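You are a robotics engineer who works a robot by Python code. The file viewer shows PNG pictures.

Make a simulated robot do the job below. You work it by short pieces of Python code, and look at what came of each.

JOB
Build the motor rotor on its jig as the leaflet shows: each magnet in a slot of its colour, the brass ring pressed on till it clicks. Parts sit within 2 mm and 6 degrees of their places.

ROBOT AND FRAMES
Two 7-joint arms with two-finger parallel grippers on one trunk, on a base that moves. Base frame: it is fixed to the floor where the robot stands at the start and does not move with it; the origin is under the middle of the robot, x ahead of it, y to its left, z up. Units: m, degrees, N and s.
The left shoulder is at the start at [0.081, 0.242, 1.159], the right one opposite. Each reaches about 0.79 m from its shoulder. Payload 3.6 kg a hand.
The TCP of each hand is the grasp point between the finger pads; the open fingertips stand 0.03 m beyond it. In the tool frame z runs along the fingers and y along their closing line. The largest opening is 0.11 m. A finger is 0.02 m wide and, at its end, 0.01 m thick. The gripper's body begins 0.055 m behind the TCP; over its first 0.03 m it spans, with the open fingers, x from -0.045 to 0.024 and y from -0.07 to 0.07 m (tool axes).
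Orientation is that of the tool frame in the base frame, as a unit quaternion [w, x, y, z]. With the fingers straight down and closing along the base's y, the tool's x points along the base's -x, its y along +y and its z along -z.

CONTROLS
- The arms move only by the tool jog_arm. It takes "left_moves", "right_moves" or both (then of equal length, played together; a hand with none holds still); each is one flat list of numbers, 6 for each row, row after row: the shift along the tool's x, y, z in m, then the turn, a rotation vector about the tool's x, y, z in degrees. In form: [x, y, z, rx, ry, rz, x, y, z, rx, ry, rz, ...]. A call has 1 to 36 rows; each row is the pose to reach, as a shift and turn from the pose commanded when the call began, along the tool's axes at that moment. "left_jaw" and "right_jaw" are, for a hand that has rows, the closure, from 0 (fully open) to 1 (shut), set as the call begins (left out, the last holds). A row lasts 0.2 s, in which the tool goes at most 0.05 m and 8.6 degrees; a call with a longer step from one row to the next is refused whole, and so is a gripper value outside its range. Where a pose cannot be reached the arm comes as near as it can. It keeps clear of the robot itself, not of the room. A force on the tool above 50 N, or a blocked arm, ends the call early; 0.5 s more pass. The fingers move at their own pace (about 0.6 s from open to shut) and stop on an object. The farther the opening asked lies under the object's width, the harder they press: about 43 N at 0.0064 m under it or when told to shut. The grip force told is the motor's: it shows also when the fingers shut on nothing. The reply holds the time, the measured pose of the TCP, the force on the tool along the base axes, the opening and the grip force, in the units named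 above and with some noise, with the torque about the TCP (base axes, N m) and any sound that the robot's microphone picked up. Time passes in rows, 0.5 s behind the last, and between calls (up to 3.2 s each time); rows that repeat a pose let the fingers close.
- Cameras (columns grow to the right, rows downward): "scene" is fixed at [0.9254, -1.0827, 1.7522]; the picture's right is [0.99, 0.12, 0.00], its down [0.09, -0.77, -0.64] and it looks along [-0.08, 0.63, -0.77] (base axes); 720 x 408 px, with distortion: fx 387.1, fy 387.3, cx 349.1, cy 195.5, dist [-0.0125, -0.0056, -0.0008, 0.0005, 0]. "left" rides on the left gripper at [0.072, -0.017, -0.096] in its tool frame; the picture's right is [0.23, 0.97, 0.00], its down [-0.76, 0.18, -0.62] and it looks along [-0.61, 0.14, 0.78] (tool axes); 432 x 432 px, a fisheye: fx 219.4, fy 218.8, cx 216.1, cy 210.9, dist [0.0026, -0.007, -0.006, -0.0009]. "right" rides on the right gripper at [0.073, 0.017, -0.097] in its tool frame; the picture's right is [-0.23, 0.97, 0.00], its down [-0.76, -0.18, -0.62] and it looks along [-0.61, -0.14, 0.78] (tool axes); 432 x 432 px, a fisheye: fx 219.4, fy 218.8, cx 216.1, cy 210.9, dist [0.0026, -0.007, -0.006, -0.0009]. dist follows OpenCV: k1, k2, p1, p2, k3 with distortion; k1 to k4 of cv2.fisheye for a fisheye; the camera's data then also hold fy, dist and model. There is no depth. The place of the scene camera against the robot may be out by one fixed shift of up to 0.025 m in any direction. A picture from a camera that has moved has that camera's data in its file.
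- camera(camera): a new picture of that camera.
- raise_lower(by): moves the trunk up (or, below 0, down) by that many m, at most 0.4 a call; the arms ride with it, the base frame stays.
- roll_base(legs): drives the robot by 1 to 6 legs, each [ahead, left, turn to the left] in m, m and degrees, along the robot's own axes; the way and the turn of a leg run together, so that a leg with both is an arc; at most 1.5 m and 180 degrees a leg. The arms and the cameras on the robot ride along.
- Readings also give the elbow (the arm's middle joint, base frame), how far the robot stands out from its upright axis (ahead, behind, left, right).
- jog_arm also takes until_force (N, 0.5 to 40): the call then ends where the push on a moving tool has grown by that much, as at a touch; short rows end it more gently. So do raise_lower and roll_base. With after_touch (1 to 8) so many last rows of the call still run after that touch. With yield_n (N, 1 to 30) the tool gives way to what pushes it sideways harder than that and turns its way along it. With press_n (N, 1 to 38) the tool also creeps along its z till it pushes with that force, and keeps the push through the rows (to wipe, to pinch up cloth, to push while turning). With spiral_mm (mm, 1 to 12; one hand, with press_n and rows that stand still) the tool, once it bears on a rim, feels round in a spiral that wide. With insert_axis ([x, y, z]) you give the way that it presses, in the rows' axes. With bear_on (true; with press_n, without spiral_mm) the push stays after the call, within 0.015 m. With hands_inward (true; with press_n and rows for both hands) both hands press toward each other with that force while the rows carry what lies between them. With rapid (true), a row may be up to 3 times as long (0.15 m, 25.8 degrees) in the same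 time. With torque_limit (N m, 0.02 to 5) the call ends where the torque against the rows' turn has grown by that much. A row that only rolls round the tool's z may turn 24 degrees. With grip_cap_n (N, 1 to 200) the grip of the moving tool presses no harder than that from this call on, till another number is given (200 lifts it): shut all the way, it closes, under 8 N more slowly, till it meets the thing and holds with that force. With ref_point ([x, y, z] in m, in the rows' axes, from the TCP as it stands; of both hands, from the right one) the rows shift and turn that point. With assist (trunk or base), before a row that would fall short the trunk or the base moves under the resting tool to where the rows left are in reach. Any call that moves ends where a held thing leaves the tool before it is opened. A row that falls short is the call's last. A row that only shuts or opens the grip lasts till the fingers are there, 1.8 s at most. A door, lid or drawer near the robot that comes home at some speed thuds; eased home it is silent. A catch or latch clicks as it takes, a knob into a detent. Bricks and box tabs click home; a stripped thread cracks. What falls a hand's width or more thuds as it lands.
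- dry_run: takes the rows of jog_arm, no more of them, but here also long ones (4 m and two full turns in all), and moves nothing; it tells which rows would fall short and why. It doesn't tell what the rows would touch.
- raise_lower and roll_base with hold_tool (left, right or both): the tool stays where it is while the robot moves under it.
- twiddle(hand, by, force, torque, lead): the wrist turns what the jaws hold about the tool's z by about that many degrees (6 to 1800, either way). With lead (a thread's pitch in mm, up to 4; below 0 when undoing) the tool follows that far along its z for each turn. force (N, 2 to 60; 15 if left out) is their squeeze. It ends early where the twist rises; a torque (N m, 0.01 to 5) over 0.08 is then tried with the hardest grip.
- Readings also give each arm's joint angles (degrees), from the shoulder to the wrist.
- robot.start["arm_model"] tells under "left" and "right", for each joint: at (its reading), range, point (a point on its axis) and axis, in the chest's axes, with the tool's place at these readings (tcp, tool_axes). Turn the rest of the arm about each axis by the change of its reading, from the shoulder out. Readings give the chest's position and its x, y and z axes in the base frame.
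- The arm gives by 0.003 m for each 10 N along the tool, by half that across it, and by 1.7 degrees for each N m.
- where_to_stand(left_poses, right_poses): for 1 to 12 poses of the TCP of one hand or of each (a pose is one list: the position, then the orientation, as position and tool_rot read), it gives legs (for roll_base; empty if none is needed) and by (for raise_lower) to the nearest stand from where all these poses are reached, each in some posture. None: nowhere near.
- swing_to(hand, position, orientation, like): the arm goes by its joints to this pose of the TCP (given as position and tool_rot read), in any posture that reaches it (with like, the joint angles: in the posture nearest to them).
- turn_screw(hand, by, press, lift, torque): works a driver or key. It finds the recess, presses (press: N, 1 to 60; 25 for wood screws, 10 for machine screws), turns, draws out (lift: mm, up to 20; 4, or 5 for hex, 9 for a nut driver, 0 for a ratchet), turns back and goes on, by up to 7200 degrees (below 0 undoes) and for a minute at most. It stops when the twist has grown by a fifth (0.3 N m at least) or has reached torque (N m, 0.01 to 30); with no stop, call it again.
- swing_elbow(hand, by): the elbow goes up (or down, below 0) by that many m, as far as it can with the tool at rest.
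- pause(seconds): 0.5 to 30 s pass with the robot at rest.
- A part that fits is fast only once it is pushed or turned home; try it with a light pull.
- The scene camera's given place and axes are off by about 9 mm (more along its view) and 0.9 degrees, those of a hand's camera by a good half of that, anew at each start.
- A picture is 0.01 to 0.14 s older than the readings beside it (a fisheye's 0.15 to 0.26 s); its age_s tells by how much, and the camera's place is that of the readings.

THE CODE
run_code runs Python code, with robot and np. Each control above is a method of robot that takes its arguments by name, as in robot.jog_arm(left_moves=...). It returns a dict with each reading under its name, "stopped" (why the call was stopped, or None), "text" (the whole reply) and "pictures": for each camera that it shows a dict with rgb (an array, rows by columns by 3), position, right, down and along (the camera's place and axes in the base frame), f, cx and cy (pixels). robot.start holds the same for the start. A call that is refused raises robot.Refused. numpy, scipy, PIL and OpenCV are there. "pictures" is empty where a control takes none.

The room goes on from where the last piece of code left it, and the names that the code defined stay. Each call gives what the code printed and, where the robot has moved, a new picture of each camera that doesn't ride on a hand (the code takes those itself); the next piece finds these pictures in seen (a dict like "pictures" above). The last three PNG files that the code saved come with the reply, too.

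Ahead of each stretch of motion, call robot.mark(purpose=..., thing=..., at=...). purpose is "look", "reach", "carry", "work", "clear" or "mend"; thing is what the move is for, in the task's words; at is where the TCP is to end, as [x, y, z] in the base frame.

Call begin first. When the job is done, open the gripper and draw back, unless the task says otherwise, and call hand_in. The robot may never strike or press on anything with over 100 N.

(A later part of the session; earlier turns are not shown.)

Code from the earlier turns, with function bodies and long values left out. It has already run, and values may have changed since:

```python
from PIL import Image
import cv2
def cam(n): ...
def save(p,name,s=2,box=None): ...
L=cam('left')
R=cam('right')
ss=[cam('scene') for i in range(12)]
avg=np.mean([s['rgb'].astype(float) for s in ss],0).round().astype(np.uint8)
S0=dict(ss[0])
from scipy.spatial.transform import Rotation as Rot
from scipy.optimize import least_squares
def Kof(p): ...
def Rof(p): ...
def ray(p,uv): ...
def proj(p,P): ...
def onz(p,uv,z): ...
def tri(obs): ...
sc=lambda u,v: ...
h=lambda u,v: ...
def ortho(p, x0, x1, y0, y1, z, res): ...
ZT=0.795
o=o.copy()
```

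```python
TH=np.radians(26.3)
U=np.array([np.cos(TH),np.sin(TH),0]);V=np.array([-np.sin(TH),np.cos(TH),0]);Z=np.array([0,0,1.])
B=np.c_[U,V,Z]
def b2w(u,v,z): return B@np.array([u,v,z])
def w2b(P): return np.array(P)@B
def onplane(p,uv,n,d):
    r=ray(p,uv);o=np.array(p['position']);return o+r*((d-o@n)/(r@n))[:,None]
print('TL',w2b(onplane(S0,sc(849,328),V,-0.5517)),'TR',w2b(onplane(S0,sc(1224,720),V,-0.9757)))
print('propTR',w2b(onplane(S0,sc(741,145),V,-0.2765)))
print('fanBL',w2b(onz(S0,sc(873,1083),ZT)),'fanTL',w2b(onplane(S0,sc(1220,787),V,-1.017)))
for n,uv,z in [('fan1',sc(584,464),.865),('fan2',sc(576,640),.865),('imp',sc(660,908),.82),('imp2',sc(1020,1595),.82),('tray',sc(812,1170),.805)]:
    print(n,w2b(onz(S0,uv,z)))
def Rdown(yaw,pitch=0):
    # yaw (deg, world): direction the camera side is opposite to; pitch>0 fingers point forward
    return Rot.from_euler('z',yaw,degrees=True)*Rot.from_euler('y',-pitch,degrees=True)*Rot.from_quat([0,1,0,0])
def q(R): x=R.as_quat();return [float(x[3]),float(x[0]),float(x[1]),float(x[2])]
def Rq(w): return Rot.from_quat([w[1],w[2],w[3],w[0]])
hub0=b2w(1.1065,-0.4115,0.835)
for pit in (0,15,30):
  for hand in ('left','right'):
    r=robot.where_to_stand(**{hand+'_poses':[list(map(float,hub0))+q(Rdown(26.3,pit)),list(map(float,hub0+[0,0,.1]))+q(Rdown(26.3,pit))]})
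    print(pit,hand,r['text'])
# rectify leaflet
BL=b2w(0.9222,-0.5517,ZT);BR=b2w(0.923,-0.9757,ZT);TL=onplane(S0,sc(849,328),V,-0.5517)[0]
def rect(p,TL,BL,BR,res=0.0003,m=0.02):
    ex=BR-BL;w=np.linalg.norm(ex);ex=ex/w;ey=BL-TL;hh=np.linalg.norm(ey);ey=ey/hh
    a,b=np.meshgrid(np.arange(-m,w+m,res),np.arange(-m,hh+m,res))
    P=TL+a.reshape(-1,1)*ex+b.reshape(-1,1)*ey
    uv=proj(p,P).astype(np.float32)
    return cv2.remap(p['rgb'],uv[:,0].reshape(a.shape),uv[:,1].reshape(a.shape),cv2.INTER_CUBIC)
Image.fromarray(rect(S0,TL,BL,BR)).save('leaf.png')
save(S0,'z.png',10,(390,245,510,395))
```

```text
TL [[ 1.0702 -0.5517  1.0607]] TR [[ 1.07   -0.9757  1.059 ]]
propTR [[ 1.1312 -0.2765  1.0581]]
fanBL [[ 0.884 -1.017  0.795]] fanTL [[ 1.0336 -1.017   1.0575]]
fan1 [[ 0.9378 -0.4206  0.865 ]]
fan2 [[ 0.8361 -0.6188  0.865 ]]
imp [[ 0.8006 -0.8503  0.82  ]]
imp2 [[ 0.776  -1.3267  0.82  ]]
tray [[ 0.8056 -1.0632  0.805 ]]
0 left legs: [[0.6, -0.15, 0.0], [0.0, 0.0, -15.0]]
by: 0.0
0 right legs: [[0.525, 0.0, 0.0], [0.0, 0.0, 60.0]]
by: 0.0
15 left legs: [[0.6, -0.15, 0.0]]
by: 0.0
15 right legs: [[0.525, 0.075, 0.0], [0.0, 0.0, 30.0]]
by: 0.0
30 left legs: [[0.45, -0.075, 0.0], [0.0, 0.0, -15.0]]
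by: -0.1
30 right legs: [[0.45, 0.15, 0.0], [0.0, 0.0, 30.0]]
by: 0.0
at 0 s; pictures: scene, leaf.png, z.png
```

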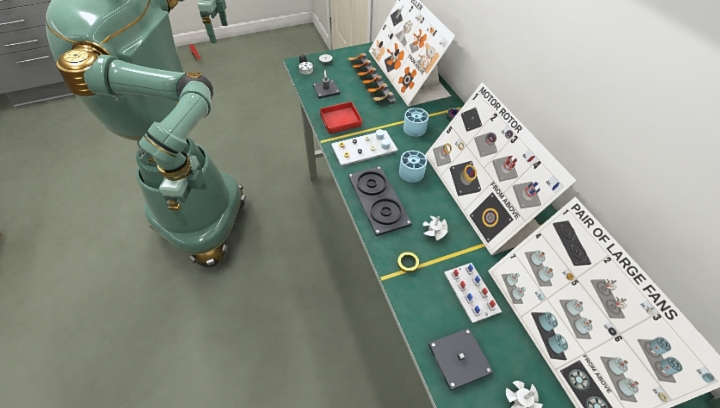

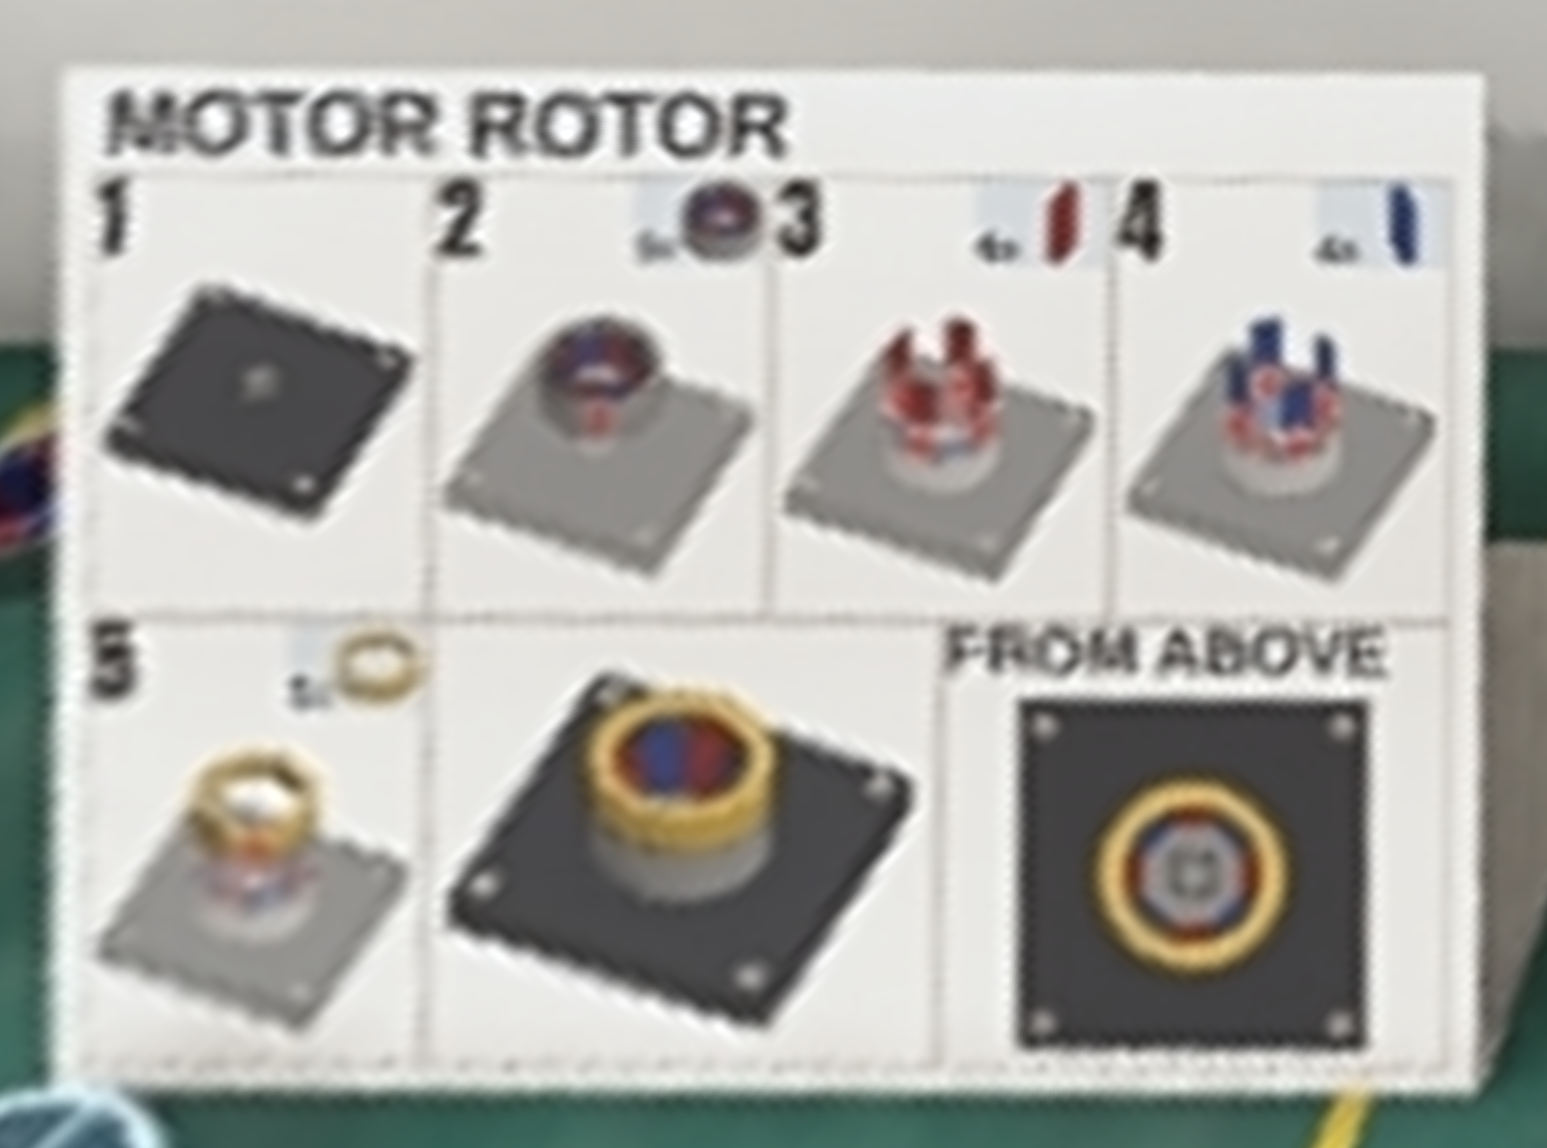

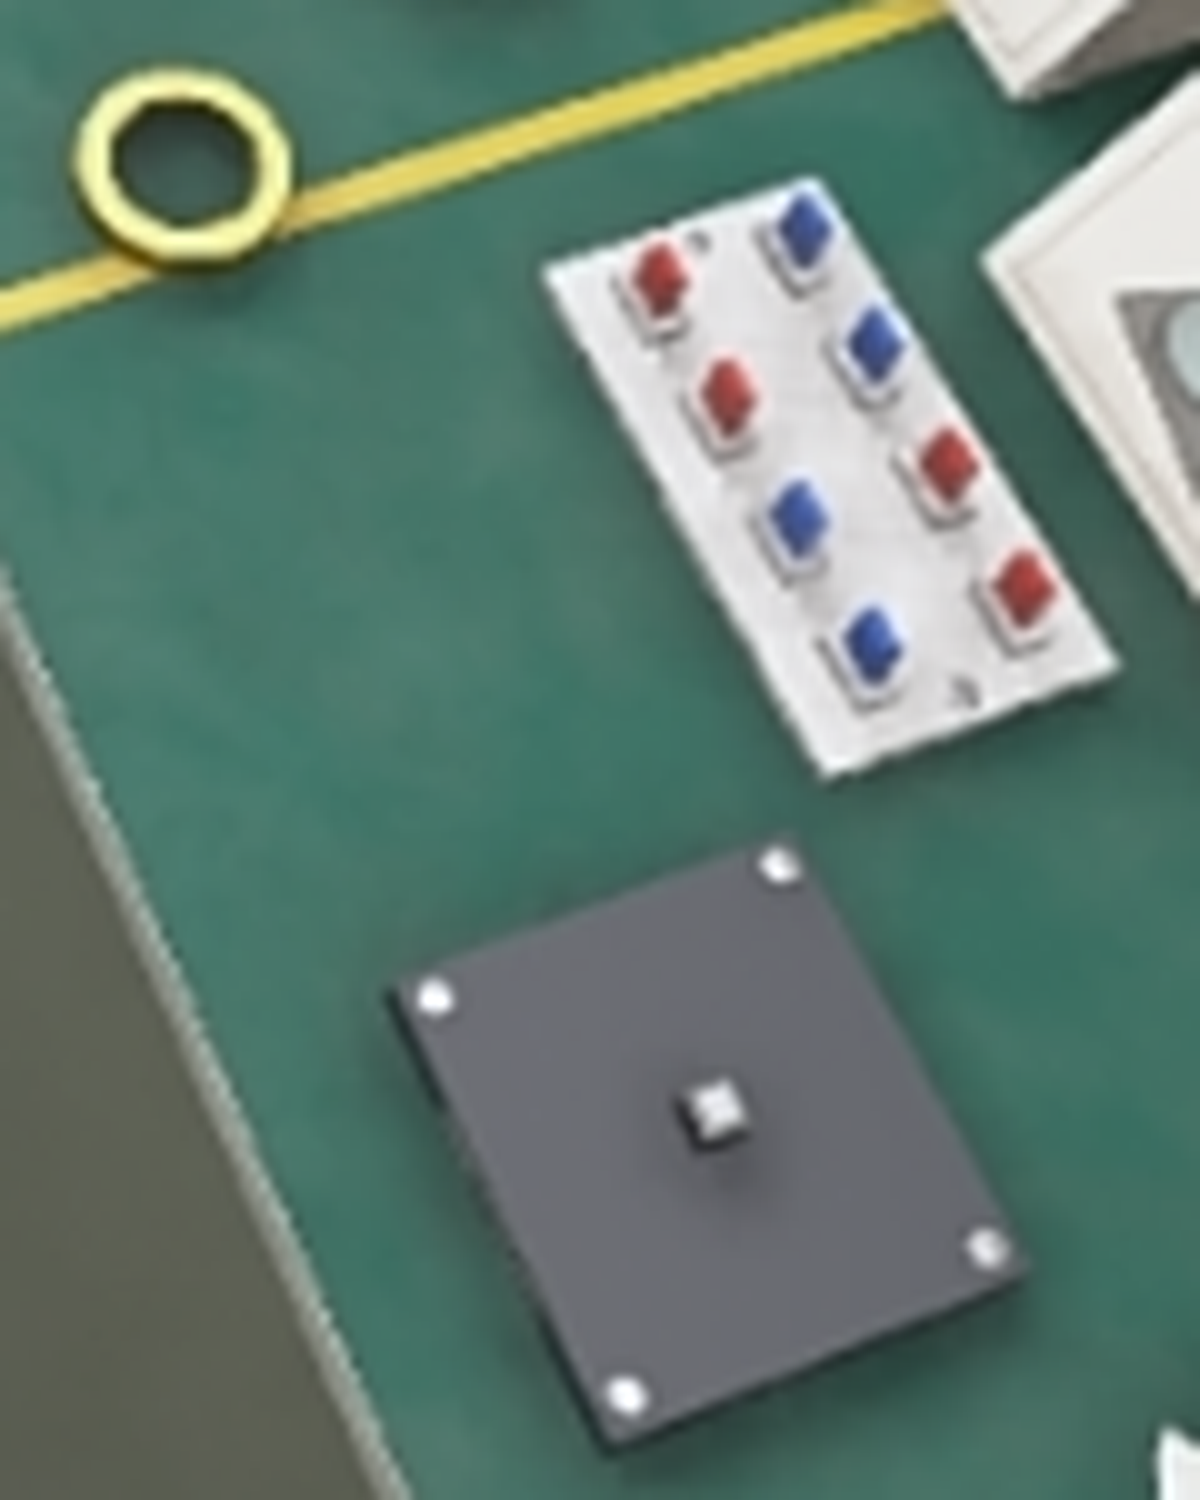

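```python
AM=robot.start['arm_model']
def fk_chest(hand,qd,allp=False):
    m=AM[hand];T=np.eye(4);pts=[]
    for i in range(7):
        p=np.array(m['point'][i]);a=np.array(m['axis'][i]);a=a/np.linalg.norm(a)
        pts.append(T[:3,:3]@p+T[:3,3])
        Ri=Rot.from_rotvec(a*np.radians(qd[i]-m['at'][i])).as_matrix()
        Ti=np.eye(4);Ti[:3,:3]=Ri;Ti[:3,3]=p-Ri@p;T=T@Ti
    P=T[:3,:3]@np.array(m['tcp'])+T[:3,3];Rm=T[:3,:3]@np.array(m['tool_axes']).T
    return (P,Rm,np.array(pts)) if allp else (P,Rm)
st=robot.start
def chest(r): return np.array(r['chest position']),np.array(r['chest axes']).T
cp,cR=chest(st)
for hd in ('left','right'):
    P,Rm,pts=fk_chest(hd,st[hd+'_joint angles'],True);print(cp+cR@P);print(cp+pts@cR.T)
    print(np.linalg.norm(pts[3]-pts[1]),np.linalg.norm(pts[5]-pts[3]))
for uv in [(548,215),(520,100),(505,40),(420,415),(575,420),(620,470),(665,520),(722,570)]:
    print(uv,[onplane(S0,(uv[0]/3,uv[1]/3),np.array([0,1.,0]),y)[0] for y in (0,0.1)])
save(S0,'z.png',5,(30,0,270,280))
```

```text
[0.2917 0.1904 1.0783]
[[0.0815 0.173  1.158 ]
 [0.0815 0.241  1.158 ]
 [0.1365 0.3159 1.1694]
 [0.2851 0.4738 1.209 ]
 [0.3052 0.3833 1.2366]
 [0.2919 0.1906 1.2683]
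 [0.292  0.1905 1.2133]]
0.3133948002087254 0.289442947544816
[ 0.4487 -0.5171  1.    ]
[[ 0.0815 -0.1744  1.158 ]
 [ 0.0815 -0.2424  1.158 ]
 [ 0.1739 -0.2336  1.1454]
 [ 0.393  -0.2411  1.1232]
 [ 0.4307 -0.3282  1.142 ]
 [ 0.4493 -0.5171  1.19  ]
 [ 0.4491 -0.5171  1.135 ]]
0.31339183184287694 0.2895253562704686
(548, 215) [array([0.2202, 0.    , 1.0055]), array([0.155 , 0.1   , 0.9366])]
(520, 100) [array([0.2367, 0.    , 1.1433]), array([0.1731, 0.1   , 1.0871])]
(505, 40) [array([0.2438, 0.    , 1.2068]), array([0.1809, 0.1   , 1.1564])]
(420, 415) [array([-0.0818,  0.    ,  0.6694]), array([-0.1748,  0.1   ,  0.5694])]
(575, 420) [array([0.148 , 0.    , 0.6854]), array([0.0762, 0.1   , 0.5868])]
(620, 470) [array([0.1848, 0.    , 0.595 ]), array([0.1164, 0.1   , 0.4881])]
(665, 520) [array([0.2248, 0.    , 0.4966]), array([0.1601, 0.1   , 0.3806])]
(722, 570) [array([0.2882, 0.    , 0.392 ]), array([0.2293, 0.1   , 0.2664])]
at 0 s; pictures: z.png
```

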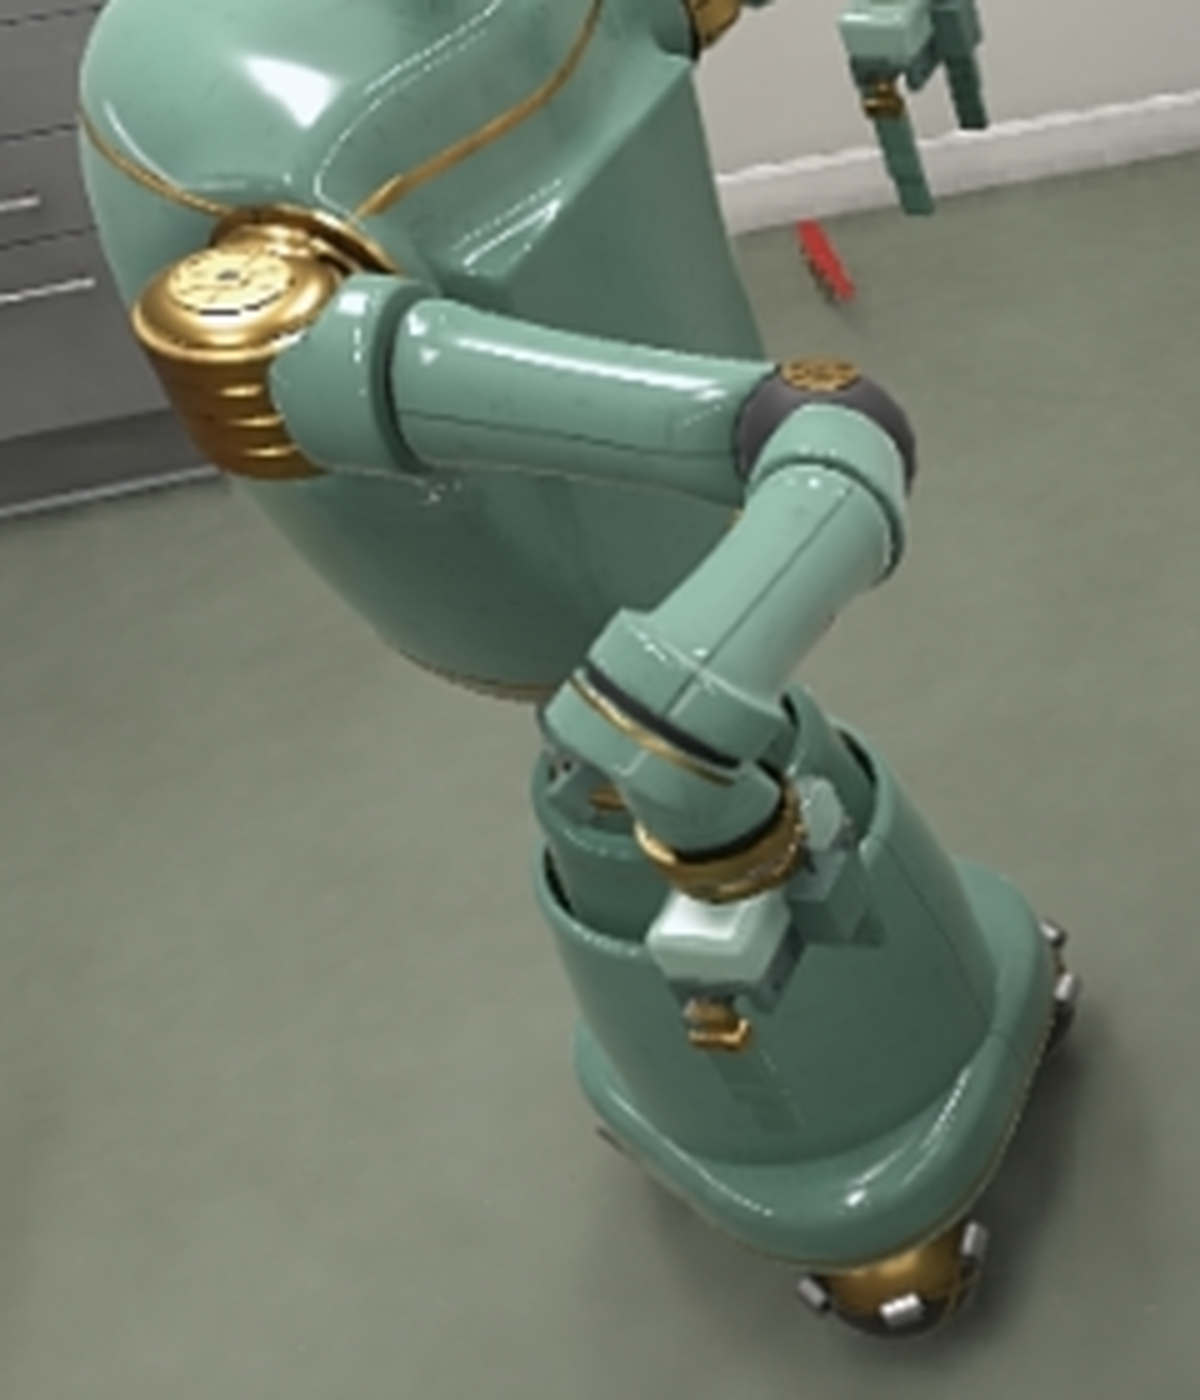

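```python
for n,uv in [('wall a',(3,335)),('wall b',(100,440)),('wall c',(180,500)),('leg r',(333,452)),('leg l',(772,160)),('tape',(101,236)),('other',(50,208)),('backwall',(480,508)),('backwall',(780,315))]:
    print(n,w2b(onz(R,h(*uv),0.0)))
print('wheel',onz(S0,(728/3,598/3),0.07),onz(S0,(628/3,785/3),0.05))
def ik(hand,P,Rm,q0,cp,cR,w=0.002):
    rg=np.array(AM[hand]['range']);Pc=cR.T@(P-cp);Rc=cR.T@Rm
    q0=np.clip(q0,rg[:,0]+.01,rg[:,1]-.01)
    def f(x):
        p,r=fk_chest(hand,x)
        return np.r_[(p-Pc)*100,Rot.from_matrix(r@Rc.T).as_rotvec()*20,(x-q0)*w]
    s=least_squares(f,q0,bounds=(rg[:,0],rg[:,1]));return s.x,np.linalg.norm(s.fun[:6])
def chest_at(u,v,hd):
    Rz=Rot.from_euler('z',hd,degrees=True).as_matrix();return b2w(u,v,0)+Rz@cp,Rz@cR
c1=chest_at(0.34,-0.57,-10)
qq=np.array(st['left_joint angles']);P0=c1[0]+c1[1]@fk_chest('left',qq)[0]
print(w2b(P0))
for t in np.linspace(0,1,6):
    P=P0+(hub0+[0,0,.12]-P0)*t;qq,e=ik('left',P,Rdown(-10+36*t).as_matrix(),qq,*c1);print(qq.round(0),round(e,3),w2b(c1[0]+c1[1]@fk_chest('left',qq,True)[2][3]))
qq,e=ik('left',hub0,Rdown(26).as_matrix(),qq,*c1);print(qq.round(0),round(e,3),w2b(c1[0]+c1[1]@fk_chest('left',qq,True)[2][3]))
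for stand in [(0.25,-1.3,26.3),(0.17,-1.22,0)]:
  c2=chest_at(*stand);q2=qq.copy()
  for P in [b2w(.69,-1.198,.87),b2w(.806,-1.06,.85),b2w(.685,-.92,.83)]:
    q2,e=ik('left',P,Rdown(26).as_matrix(),q2,*c2);print(stand,q2.round(0),round(e,3),w2b(c2[0]+c2[1]@fk_chest('left',q2,True)[2][3]))
```

```text
wall a [[-0.6744 -2.2361  0.    ]]
wall b [[-0.0178 -2.3032  0.    ]]
wall c [[ 0.4278 -2.2924  0.    ]]
leg r [[ 0.6729 -1.5156  0.    ]]
leg l [[0.6605 0.1898 0.    ]]
tape [[-0.3935 -1.4838  0.    ]]
other [[-0.6457 -1.5537  0.    ]]
backwall [[ 1.232  -1.2933  0.    ]]
backwall [[1.1707 0.03   0.    ]]
wheel [[0.1689 0.1913 0.07  ]] [[ 0.112  -0.2033  0.05  ]]
[ 0.6878 -0.5893  1.0783]
[ 112.   53.  -73.  144. -107.  123. -129.] 0.0 [ 0.8502 -0.3571  1.2092]
[ 110.   70.  -81.  138. -117.  124. -146.] 0.0 [ 0.8222 -0.2744  1.187 ]
[ 108.   78.  -86.  126. -124.  122. -159.] 0.0 [ 0.8    -0.2378  1.173 ]
[ 105.   79.  -89.  109. -126.  117. -168.] 0.0 [ 0.7962 -0.2324  1.1664]
[ 121.   74. -114.   87. -117.  104. -172.] 0.007 [ 0.8091 -0.2525  1.1866]
[ 129.   60. -144.   64.  -90.   82. -172.] 1.646 [ 0.8323 -0.3064  1.2197]
[ 101.   59. -125.   54.  -90.   72. -172.] 1.173 [ 0.8457 -0.3256  1.1451]
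(0.25, -1.3, 26.3) [ 106.   27. -116.  109. -114.   78. -121.] 0.002 [ 0.6219 -0.9428  1.1785]
(0.25, -1.3, 26.3) [ 103.   36. -118.   83. -105.   76. -157.] 0.001 [ 0.5995 -0.8965  1.1602]
(0.25, -1.3, 26.3) [ 107.   68. -125.  107. -116.   73. -160.] 0.001 [ 0.4733 -0.7795  1.1586]
(0.17, -1.22, 0) [ 109.   50. -120.  111. -115.   78. -116.] 0.002 [ 0.6453 -0.9373  1.1777]
(0.17, -1.22, 0) [ 107.   62. -122.   88. -107.   76. -151.] 0.001 [ 0.618  -0.8778  1.1636]
(0.17, -1.22, 0) [ 104.   96. -120.  113. -123.   78. -157.] 0.001 [ 0.4806 -0.7557  1.1426]
at 0 s; pictures: none, as the robot has not moved
```

```python
def leg_to(r,u,v,hd):
    x,y,h0=r['robot x, y, heading'];d=b2w(u,v,0)[:2]-[x,y];a=np.radians(h0)
    d=np.array([[np.cos(a),np.sin(a)],[-np.sin(a),np.cos(a)]])@d
    t=np.radians(hd-h0)
    if abs(t)>1e-4:
        d=np.linalg.solve(np.array([[np.sin(t)/t,-(1-np.cos(t))/t],[(1-np.cos(t))/t,np.sin(t)/t]]),d)
    return [float(d[0]),float(d[1]),float(hd-h0)]
def shot(n='left',k=8):
    rs=[robot.camera(camera=n) for i in range(k)]
    p=dict(rs[0]['pictures'][n])
    p['f32']=np.mean([r['pictures'][n]['rgb'].astype(np.float32) for r in rs],0)
    p['rgb']=p['f32'].round().astype(np.uint8)
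    for kk in ('position','right','down','along'): p[kk]=np.mean([r['pictures'][n][kk] for r in rs],0)
    p['rs']=[{a:b for a,b in r.items() if a!='pictures'} for r in rs]
    return p
fl=lambda P:[float(x) for x in P]
lg=leg_to(st,0.335,-0.60,-12);print(lg)
robot.mark(purpose='reach',thing='rotor can',at=fl(hub0))
last=robot.roll_base(legs=[lg]);print(last['text'])
print(w2b(list(last['robot x, y, heading'][:2])+[0]))
L1=shot('left');R1=shot('right');save(L1,'l.png');save(R1,'r.png');print(L1['rs'][0]['text']);print(L1['rs'][1]['text'])
```

```text
[0.607076363180186, -0.3229866755286375, -12.1]
clock: 8.0
left_position: [0.9067, -0.2578, 1.0787]
left_tool_rot: [-0.001, 0.107, 0.994, -0.001]
left_ft_force: [-0.5, -0.8, 0.1]
left_torque: [-0.02, -0.03, 0.02]
left_opening: 0.1099
left_grasp_force: 0.0
left_joint angles: [111.6, 53.1, -73.0, 143.8, -106.9, 123.3, -128.9]
left_elbow: [0.9593, 0.0215, 1.2115]
right_position: [0.9105, -0.9823, 0.9988]
right_tool_rot: [-0.002, 0.105, 0.994, 0.0]
right_ft_force: [-0.4, 0.0, -0.5]
right_torque: [0.01, 0.01, -0.02]
right_opening: 0.1102
right_grasp_force: 0.0
right_joint angles: [92.1, -5.4, 75.2, 91.7, -34.8, -131.3, -36.7]
right_elbow: [0.9104, -0.7005, 1.1266]
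trunk travel left (down, up): [-0.275, 0.488]
robot x, y, heading: [0.5768, -0.3818, -12.3]
stands out: [0.508, 0.282, 0.543, 0.587]
chest position: [0.6431, -0.3952, 1.1623]
chest axes: [[0.9626, -0.2093, -0.1722], [0.2126, 0.9771, 0.0005], [0.1681, -0.0371, 0.9851]]
[ 0.3479 -0.5978  0.    ]
taken
taken
at 8 s; pictures: scene, l.png, r.png
```

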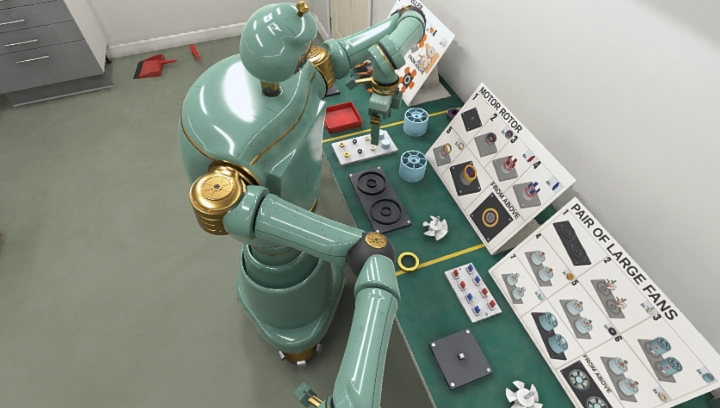

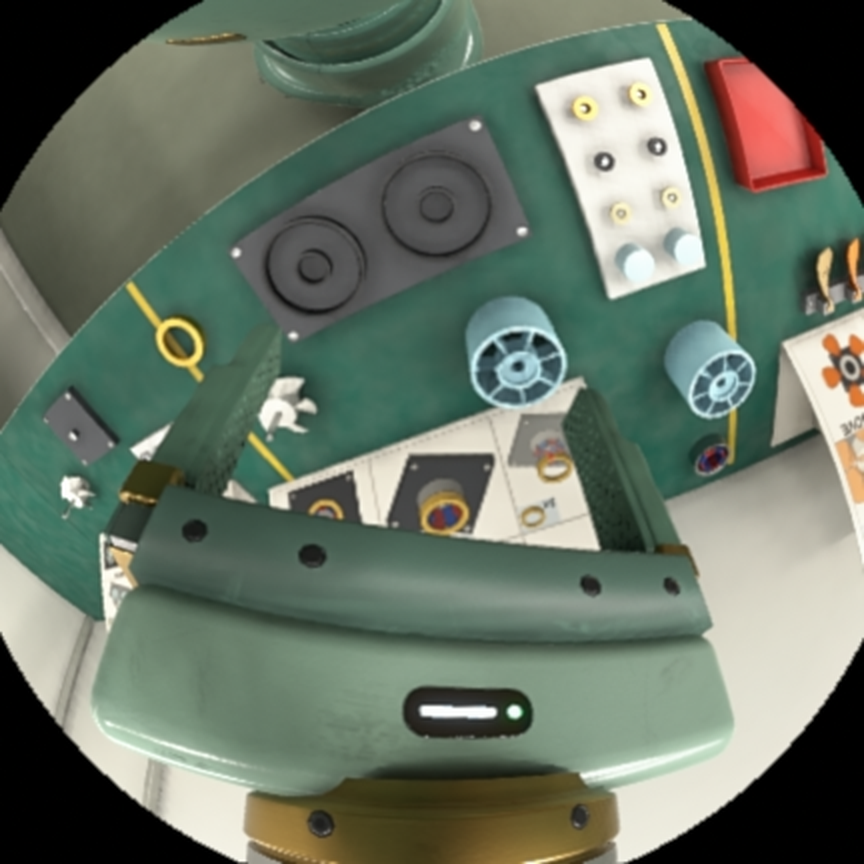

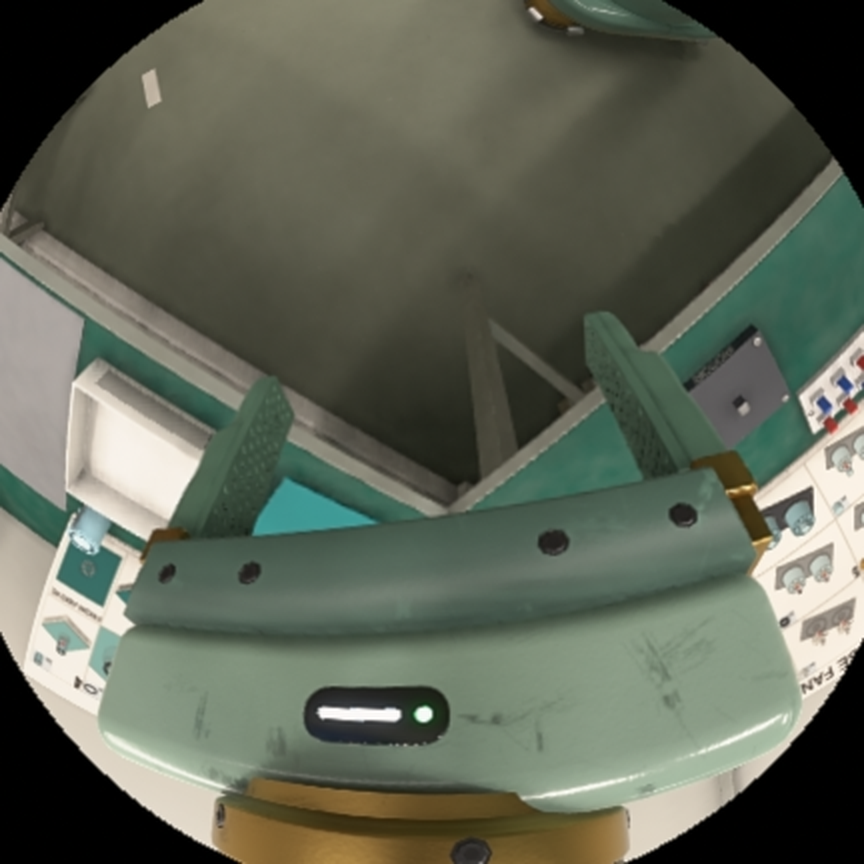

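```python
print(L1['rs'][0].keys())
for n,a,b in [('can',sc(738,452),h(711,459)),('fan1',sc(584,464),h(722,382)),('fan2',sc(576,640),h(518,367)),('ring',sc(553,1045),h(178,343)),('peg',sc(765,1424),h(76,435)),('line',sc(443,1118),h(129,284)),('line2',sc(203,568),h(661,24)),('BL',sc(622,622),h(583,377)),('pBR',sc(556,422),h(783,343))]:
    X,e=tri([(S0,a),(L1,b)]);print(n,w2b(X),e)
X,e=tri([(R1,h(742,408)),(L1,h(76,435))]);print('peg',w2b(X),e)
for uv in [(0,252),(200,392),(440,515),(700,320),(860,170)]: print(w2b(onz(R1,h(*uv),ZT)))
for uv in [(70,512),(30,680),(75,378),(105,358),(88,540)]: print('b2',w2b(onz(R1,h(*uv),ZT)))
for uv in [(668,500),(750,466),(822,428)]: print('back',w2b(onz(L1,h(*uv),ZT)))
def orthoB(p,u0,u1,v0,v1,z,res):
    us=np.arange(u1,u0,-res);vs=np.arange(v1,v0,-res)
    X,Y=np.meshgrid(us,vs,indexing='ij')
    uv=proj(p,np.c_[X.ravel(),Y.ravel(),np.full(X.size,z)]@B.T).astype(np.float32)
    return cv2.remap(p['rgb'],uv[:,0].reshape(X.shape),uv[:,1].reshape(X.shape),cv2.INTER_CUBIC)
Image.fromarray(orthoB(R1,-0.3,1.0,-2.2,-0.9,ZT,0.0012)).save('o.png')
save(L1,'z.png',12,(320,150,420,260))
save(R1,'z2.png',10,(330,140,432,240))
```

```text
dict_keys(['stopped', 'text', 'taken'])
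can [ 1.1007 -0.4185  0.8242] [0.0082, 0.0082]
fan1 [ 0.9306 -0.4295  0.8684] [0.0045, 0.0045]
fan2 [ 0.8345 -0.618   0.8624] [0.0026, 0.0026]
ring [ 0.6833 -0.9219  0.8067] [0.0001, 0.0001]
peg [ 0.6943 -1.1968  0.8077] [0.0002, 0.0002]
line [ 0.5956 -0.9416  0.7912] [0.0015, 0.0015]
line2 [ 0.5951 -0.3727  0.8008] [0.0022, 0.0022]
BL [ 0.9135 -0.5609  0.8028] [0.0034, 0.0034]
pBR [ 0.9743 -0.2938  0.803 ] [0.0062, 0.0062]
peg [ 0.6971 -1.2008  0.8091] [0.004, 0.004]
[[ 0.0069 -1.5123  0.795 ]]
[[ 0.2936 -1.5187  0.795 ]]
[[ 0.5685 -1.5089  0.795 ]]
[[ 0.5916 -1.1864  0.795 ]]
[[ 0.608  -0.9318  0.795 ]]
b2 [[ 0.1589 -1.8939  0.795 ]]
b2 [[-0.9256 -7.8819  0.795 ]]
b2 [[ 0.1528 -1.6     0.795 ]]
b2 [[ 0.1865 -1.5479  0.795 ]]
b2 [[ 0.196  -1.9539  0.795 ]]
back [[ 1.1813 -0.4822  0.795 ]]
back [[ 1.1815 -0.3381  0.795 ]]
back [[ 1.1734 -0.1874  0.795 ]]
at 8 s; pictures: o.png, z.png, z2.png
```

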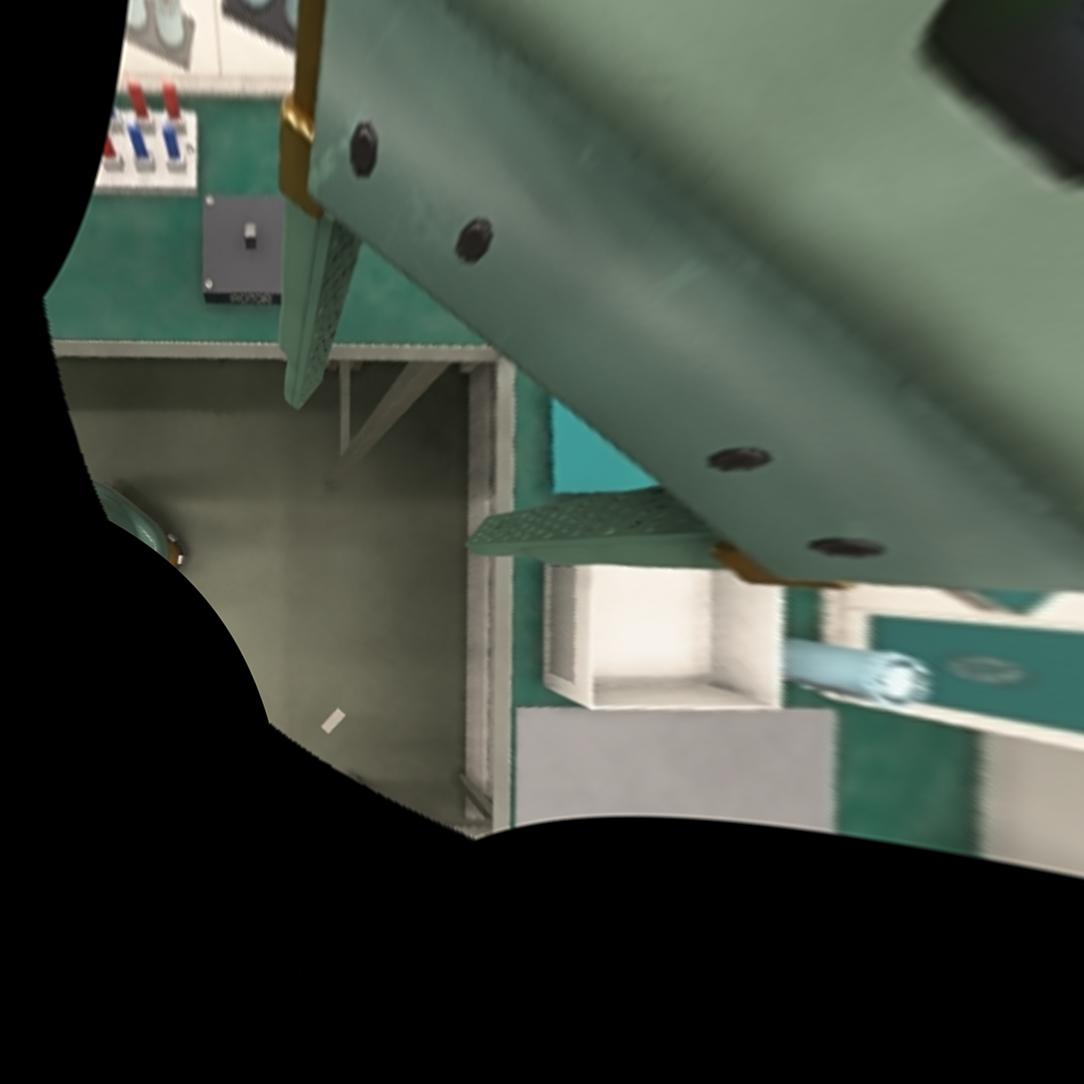

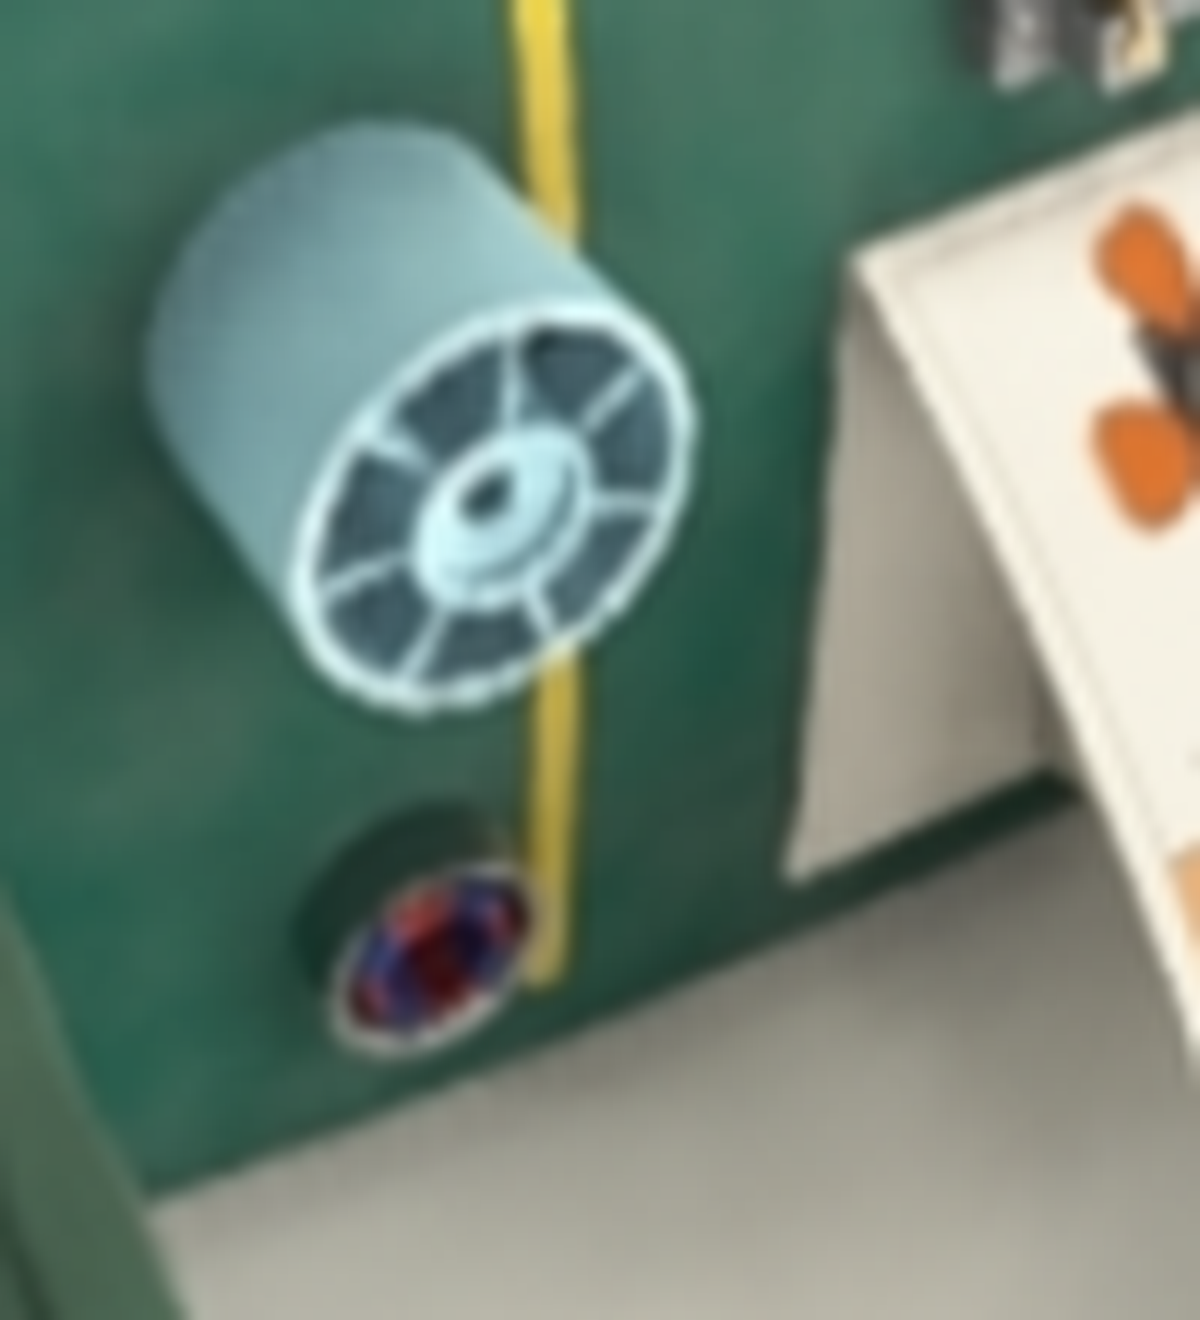

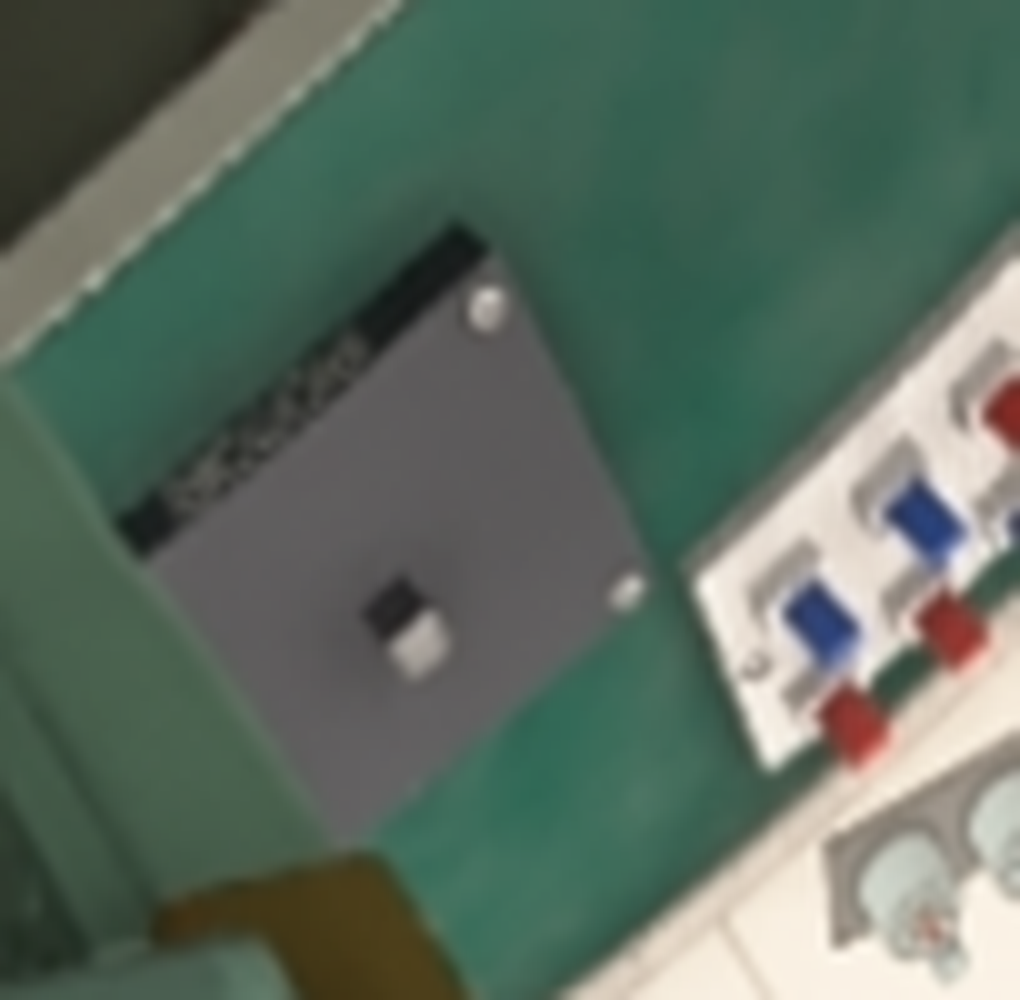

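```python
ps=[cam('left') for i in range(5)]
for p in ps: print(p['position'],p['right'],p['along'],p['age_s'])
print(np.std(ps[0]['rgb'].astype(float)-ps[1]['rgb']))
print(repr(last['left_position']),repr(last['left_tool_rot']),repr(ps[0]['position'].tolist()))
print(w2b(onz(L1,h(711,459),0.825)))
from scipy.spatial.transform import Slerp
def pose(r,hand='left'): return np.array(r[hand+'_position']),Rq(r[hand+'_tool_rot'])
def path(P0,R0,wps,step=0.035,astep=7.0,blend=0.03):
    # polyline with rounded corners, eased at both ends; wps: list of (P,R)
    Ps=[np.array(P0)]+[np.array(w[0]) for w in wps];Rs=[R0]+[w[1] for w in wps]
    c=[max(np.linalg.norm(Ps[i+1]-Ps[i])/step,np.degrees((Rs[i].inv()*Rs[i+1]).magnitude())/astep,1e-3) for i in range(len(wps))]
    s=np.r_[0,np.cumsum(c)];sl=Slerp(s,Rot.concatenate(Rs));Pa=np.array(Ps)
    def at(x):
        P=np.array([np.interp(x,s,Pa[:,k]) for k in range(3)])
        for i in range(1,len(s)-1):
            l0=np.linalg.norm(Pa[i]-Pa[i-1]);l1=np.linalg.norm(Pa[i+1]-Pa[i])
            f0=min(0.5,blend/max(l0,1e-6));f1=min(0.5,blend/max(l1,1e-6))
            a=s[i]-f0*c[i-1];b=s[i]+f1*c[i]
            if a<x<b:
                t=(x-a)/(b-a);A=Pa[i]+(Pa[i-1]-Pa[i])*f0;C=Pa[i]+(Pa[i+1]-Pa[i])*f1
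                P=(1-t)**2*A+2*t*(1-t)*Pa[i]+t*t*C
        return P,sl(min(x,s[-1]))
    n=max(1,int(np.ceil(s[-1]*1.25)))
    while True:
        t=np.arange(1,n+1)/n;e=0.5*t+0.5*(3*t*t-2*t**3)
        out=[at(x*s[-1]) for x in e]
        pp=np.array([P0]+[o[0] for o in out])
        if np.linalg.norm(np.diff(pp,axis=0),axis=1).max()<=min(0.049,step*1.35): return out
        n+=1
def rows(P0,R0,pts):
    o=[]
    for P,Rr in pts: o+=fl(R0.inv().apply(P-P0))+fl((R0.inv()*Rr).as_rotvec(degrees=True))
    return o
P0,R0=pose(last)
can=b2w(1.093,-0.422,0.825)
wp=[(b2w(0.88,-0.44,1.03),Rdown(3)),(b2w(1.075,-0.422,0.93),Rdown(15))]
pts=path(P0,R0,wp,blend=0.08)
print(len(pts));print(robot.dry_run(left_moves=rows(P0,R0,pts+[(can+[0,0,.01],Rdown(15))]))['text'])
qq=np.array(last['left_joint angles'])
for P,Rr in pts[::3]+[(can+[0,0,.01],Rdown(15))]:
    qq,e=ik('left',P,Rr.as_matrix(),qq,*chest(last));print(w2b(P),qq.round(0),round(e,2))
```

```text
[ 0.8337 -0.2598  1.1734] [-0.0146  0.9999  0.0003] [ 0.6195  0.0093 -0.7849] 0.169
[ 0.8337 -0.2598  1.1734] [-0.0146  0.9999  0.0003] [ 0.6195  0.0093 -0.7849] 0.169
[ 0.8337 -0.2598  1.1734] [-0.0146  0.9999  0.0003] [ 0.6195  0.0093 -0.7849] 0.169
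[ 0.8337 -0.2598  1.1734] [-0.0146  0.9999  0.0003] [ 0.6195  0.0093 -0.7849] 0.169
[ 0.8337 -0.2598  1.1734] [-0.0146  0.9999  0.0003] [ 0.6195  0.0093 -0.7849] 0.169
3.290315032868149
[0.9067, -0.2578, 1.0787] [-0.001, 0.107, 0.994, -0.001] [0.8337, -0.2598, 1.1734]
[[ 1.0874 -0.4255  0.825 ]]
18
left hand would fall short: row 2, 3, 4, 14, 15, 16, 17, 18, 19 (row 2: joint 4 at its end (1 is at the shoulder); short by 0.02 m and 1.0 degrees; another posture of the arm reaches the last pose; with assist the robot looks for a place from which the rows are in reach)
[ 0.7092 -0.6216  1.0758] [ 111.   57.  -73.  144. -108.  124. -132.] 0.23
[ 0.756  -0.5718  1.0633] [ 109.   74.  -75.  144. -113.  127. -148.] 0.29
[ 0.8181 -0.5058  1.0466] [ 106.   92.  -78.  139. -122.  128. -167.] 0.0
[ 0.8915 -0.4492  1.0215] [  49.  107.  -38.  125. -110.  102. -172.] 0.01
[ 0.9739 -0.4313  0.9819] [   8.  116.  -18.  106.  -90.   76. -172.] 0.19
[ 1.0435 -0.4249  0.9462] [ -17.  113.    1.   90.  -90.   73. -172.] 1.2
[ 1.093 -0.422  0.835] [ -64.  112.   36.   70.  -90.   64. -172.] 1.91
at 8 s; pictures: scene
```

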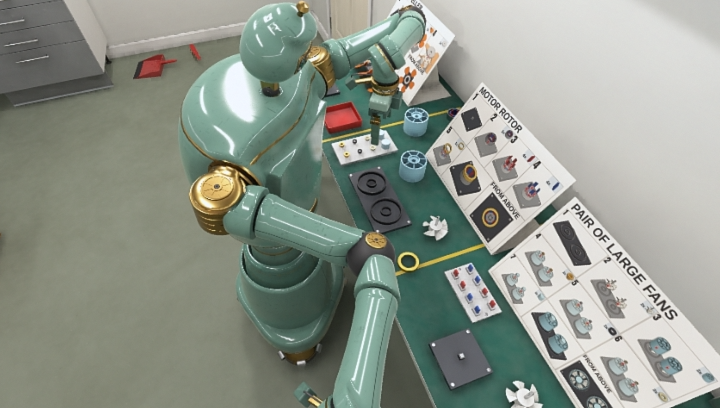

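```python
for yw in (-12,-6,0,5):
    wp=[(b2w(0.90,-0.47,1.04),Rdown((yw-12)/2)),(b2w(1.075,-0.422,0.93),Rdown(yw))]
    pts=path(P0,R0,wp,blend=0.08)
    print(yw,robot.dry_run(left_moves=rows(P0,R0,pts+[(can+[0,0,.01],Rdown(yw))]))['text'])
    qq=np.array(last['left_joint angles'])
    for P,Rr in pts[::4]+[(can+[0,0,.01],Rdown(yw))]:
        qq,e=ik('left',P,Rr.as_matrix(),qq,*chest(last));print(w2b(P),qq.round(0),round(e,2))
S1=shot('scene')
def overlay(p,polys,box,s,name=None,cols=None):
    im=np.array(Image.fromarray(p['rgb']).crop(box).resize((int((box[2]-box[0])*s),int((box[3]-box[1])*s)),Image.BICUBIC)).copy()
    for i,pl in enumerate(polys):
        uv=((proj(p,pl)-box[:2]+.5)*s-.5)
        c=cols[i] if cols else (255,255,0)
        if len(uv)==1: cv2.circle(im,tuple(int(x) for x in (uv[0]*16).round()),40,c,-1,cv2.LINE_AA,4)
        else: cv2.polylines(im,[(uv*16).round().astype(np.int32)],False,c,1,cv2.LINE_AA,4)
    if name: Image.fromarray(im).save(name)
    return im
bx=lambda z:P0+R0.apply([[-.045,-.07,z],[.024,-.07,z],[.024,.07,z],[-.045,.07,z],[-.045,-.07,z]])
_=overlay(S1,[bx(-.055),bx(-.085),[P0],P0+R0.apply([[0,-.06,.03],[0,.06,.03]])],(330,0,450,160),8,'z.png')
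```

```text
-12 left hand would fall short: row 7, 8, 9, 10, 11, 12, 13, 14, 15, 16, 17, 18 (row 7: joint 7 at its end (1 is at the shoulder); short by 0.02 m and 0.0 degrees; another posture of the arm reaches the last pose; with assist the robot looks for a place from which the rows are in reach)
[ 0.7112 -0.6227  1.0763] [ 111.   57.  -74.  144. -108.  124. -133.] 0.06
[ 0.7903 -0.5587  1.0611] [ 112.   79.  -80.  140. -117.  128. -162.] 0.0
[ 0.8952 -0.4811  1.035 ] [ 165.   84. -147.  127. -124.  118. -172.] 4.59
[ 1.0016 -0.4421  0.9761] [ 149.   82. -147.  108. -125.   96. -172.] 7.01
[ 1.075 -0.422  0.93 ] [ 137.   77. -147.   93. -119.   77. -172.] 7.62
[ 1.093 -0.422  0.835] [ 120.   71. -147.   83. -108.   56. -172.] 6.03
-6 left hand would fall short: row 7, 8, 9, 10, 11, 12, 13, 14, 15, 16, 17, 18 (row 7: joint 7 at its end (1 is at the shoulder); short by 0.018 m and 0.0 degrees; another posture of the arm reaches the last pose; with assist the robot looks for a place from which the rows are in reach)
[ 0.7112 -0.6227  1.0763] [ 111.   57.  -74.  144. -108.  124. -133.] 0.06
[ 0.7903 -0.5587  1.0611] [ 112.   79.  -80.  140. -117.  128. -161.] 0.0
[ 0.8952 -0.4811  1.035 ] [  17.  123.  -15.  126.  -90.   79. -172.] 1.11
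[ 1.0016 -0.4421  0.9761] [  -4.  122.  -14.  108.  -90.   63. -172.] 3.52
[ 1.075 -0.422  0.93 ] [ -23.  120.   -4.   93.  -90.   55. -172.] 5.26
[ 1.093 -0.422  0.835] [ -50.  117.   14.   81.  -90.   48. -172.] 4.87
0 left hand would fall short: row 7, 8, 9, 10, 11, 12, 13, 14, 15, 16, 17, 18 (row 7: joint 7 at its end (1 is at the shoulder); short by 0.008 m and 0.0 degrees; another posture of the arm reaches the last pose; with assist the robot looks for a place from which the rows are in reach)
[ 0.7112 -0.6227  1.0763] [ 111.   57.  -74.  144. -108.  124. -133.] 0.06
[ 0.7903 -0.5587  1.0611] [ 111.   79.  -80.  140. -117.  128. -159.] 0.0
[ 0.8952 -0.4811  1.035 ] [  18.  121.  -15.  125.  -90.   81. -172.] 0.53
[ 1.0016 -0.4421  0.9761] [  -3.  120.  -12.  106.  -90.   67. -172.] 2.7
[ 1.075 -0.422  0.93 ] [ -24.  117.    0.   90.  -90.   61. -172.] 4.34
[ 1.093 -0.422  0.835] [ -54.  115.   20.   79.  -90.   53. -172.] 4.08
5 left hand would fall short: row 7, 8, 9, 10, 11, 12, 13, 14, 15, 16, 17, 18 (row 7: joint 7 at its end (1 is at the shoulder); short by 0.003 m and 0.0 degrees; another posture of the arm reaches the last pose; with assist the robot looks for a place from which the rows are in reach)
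[ 0.7112 -0.6227  1.0763] [ 111.   57.  -74.  144. -108.  124. -132.] 0.06
[ 0.7903 -0.5587  1.0611] [ 111.   79.  -79.  140. -117.  128. -158.] 0.0
[ 0.8952 -0.4811  1.035 ] [  19.  118.  -15.  124.  -93.   85. -172.] 0.05
[ 1.0016 -0.4421  0.9761] [  -3.  118.  -11.  104.  -90.   70. -172.] 2.0
[ 1.075 -0.422  0.93 ] [ -26.  115.    4.   87.  -90.   65. -172.] 3.53
[ 1.093 -0.422  0.835] [ -57.  114.   25.   76.  -90.   56. -172.] 3.38
at 8 s; pictures: scene, z.png
```

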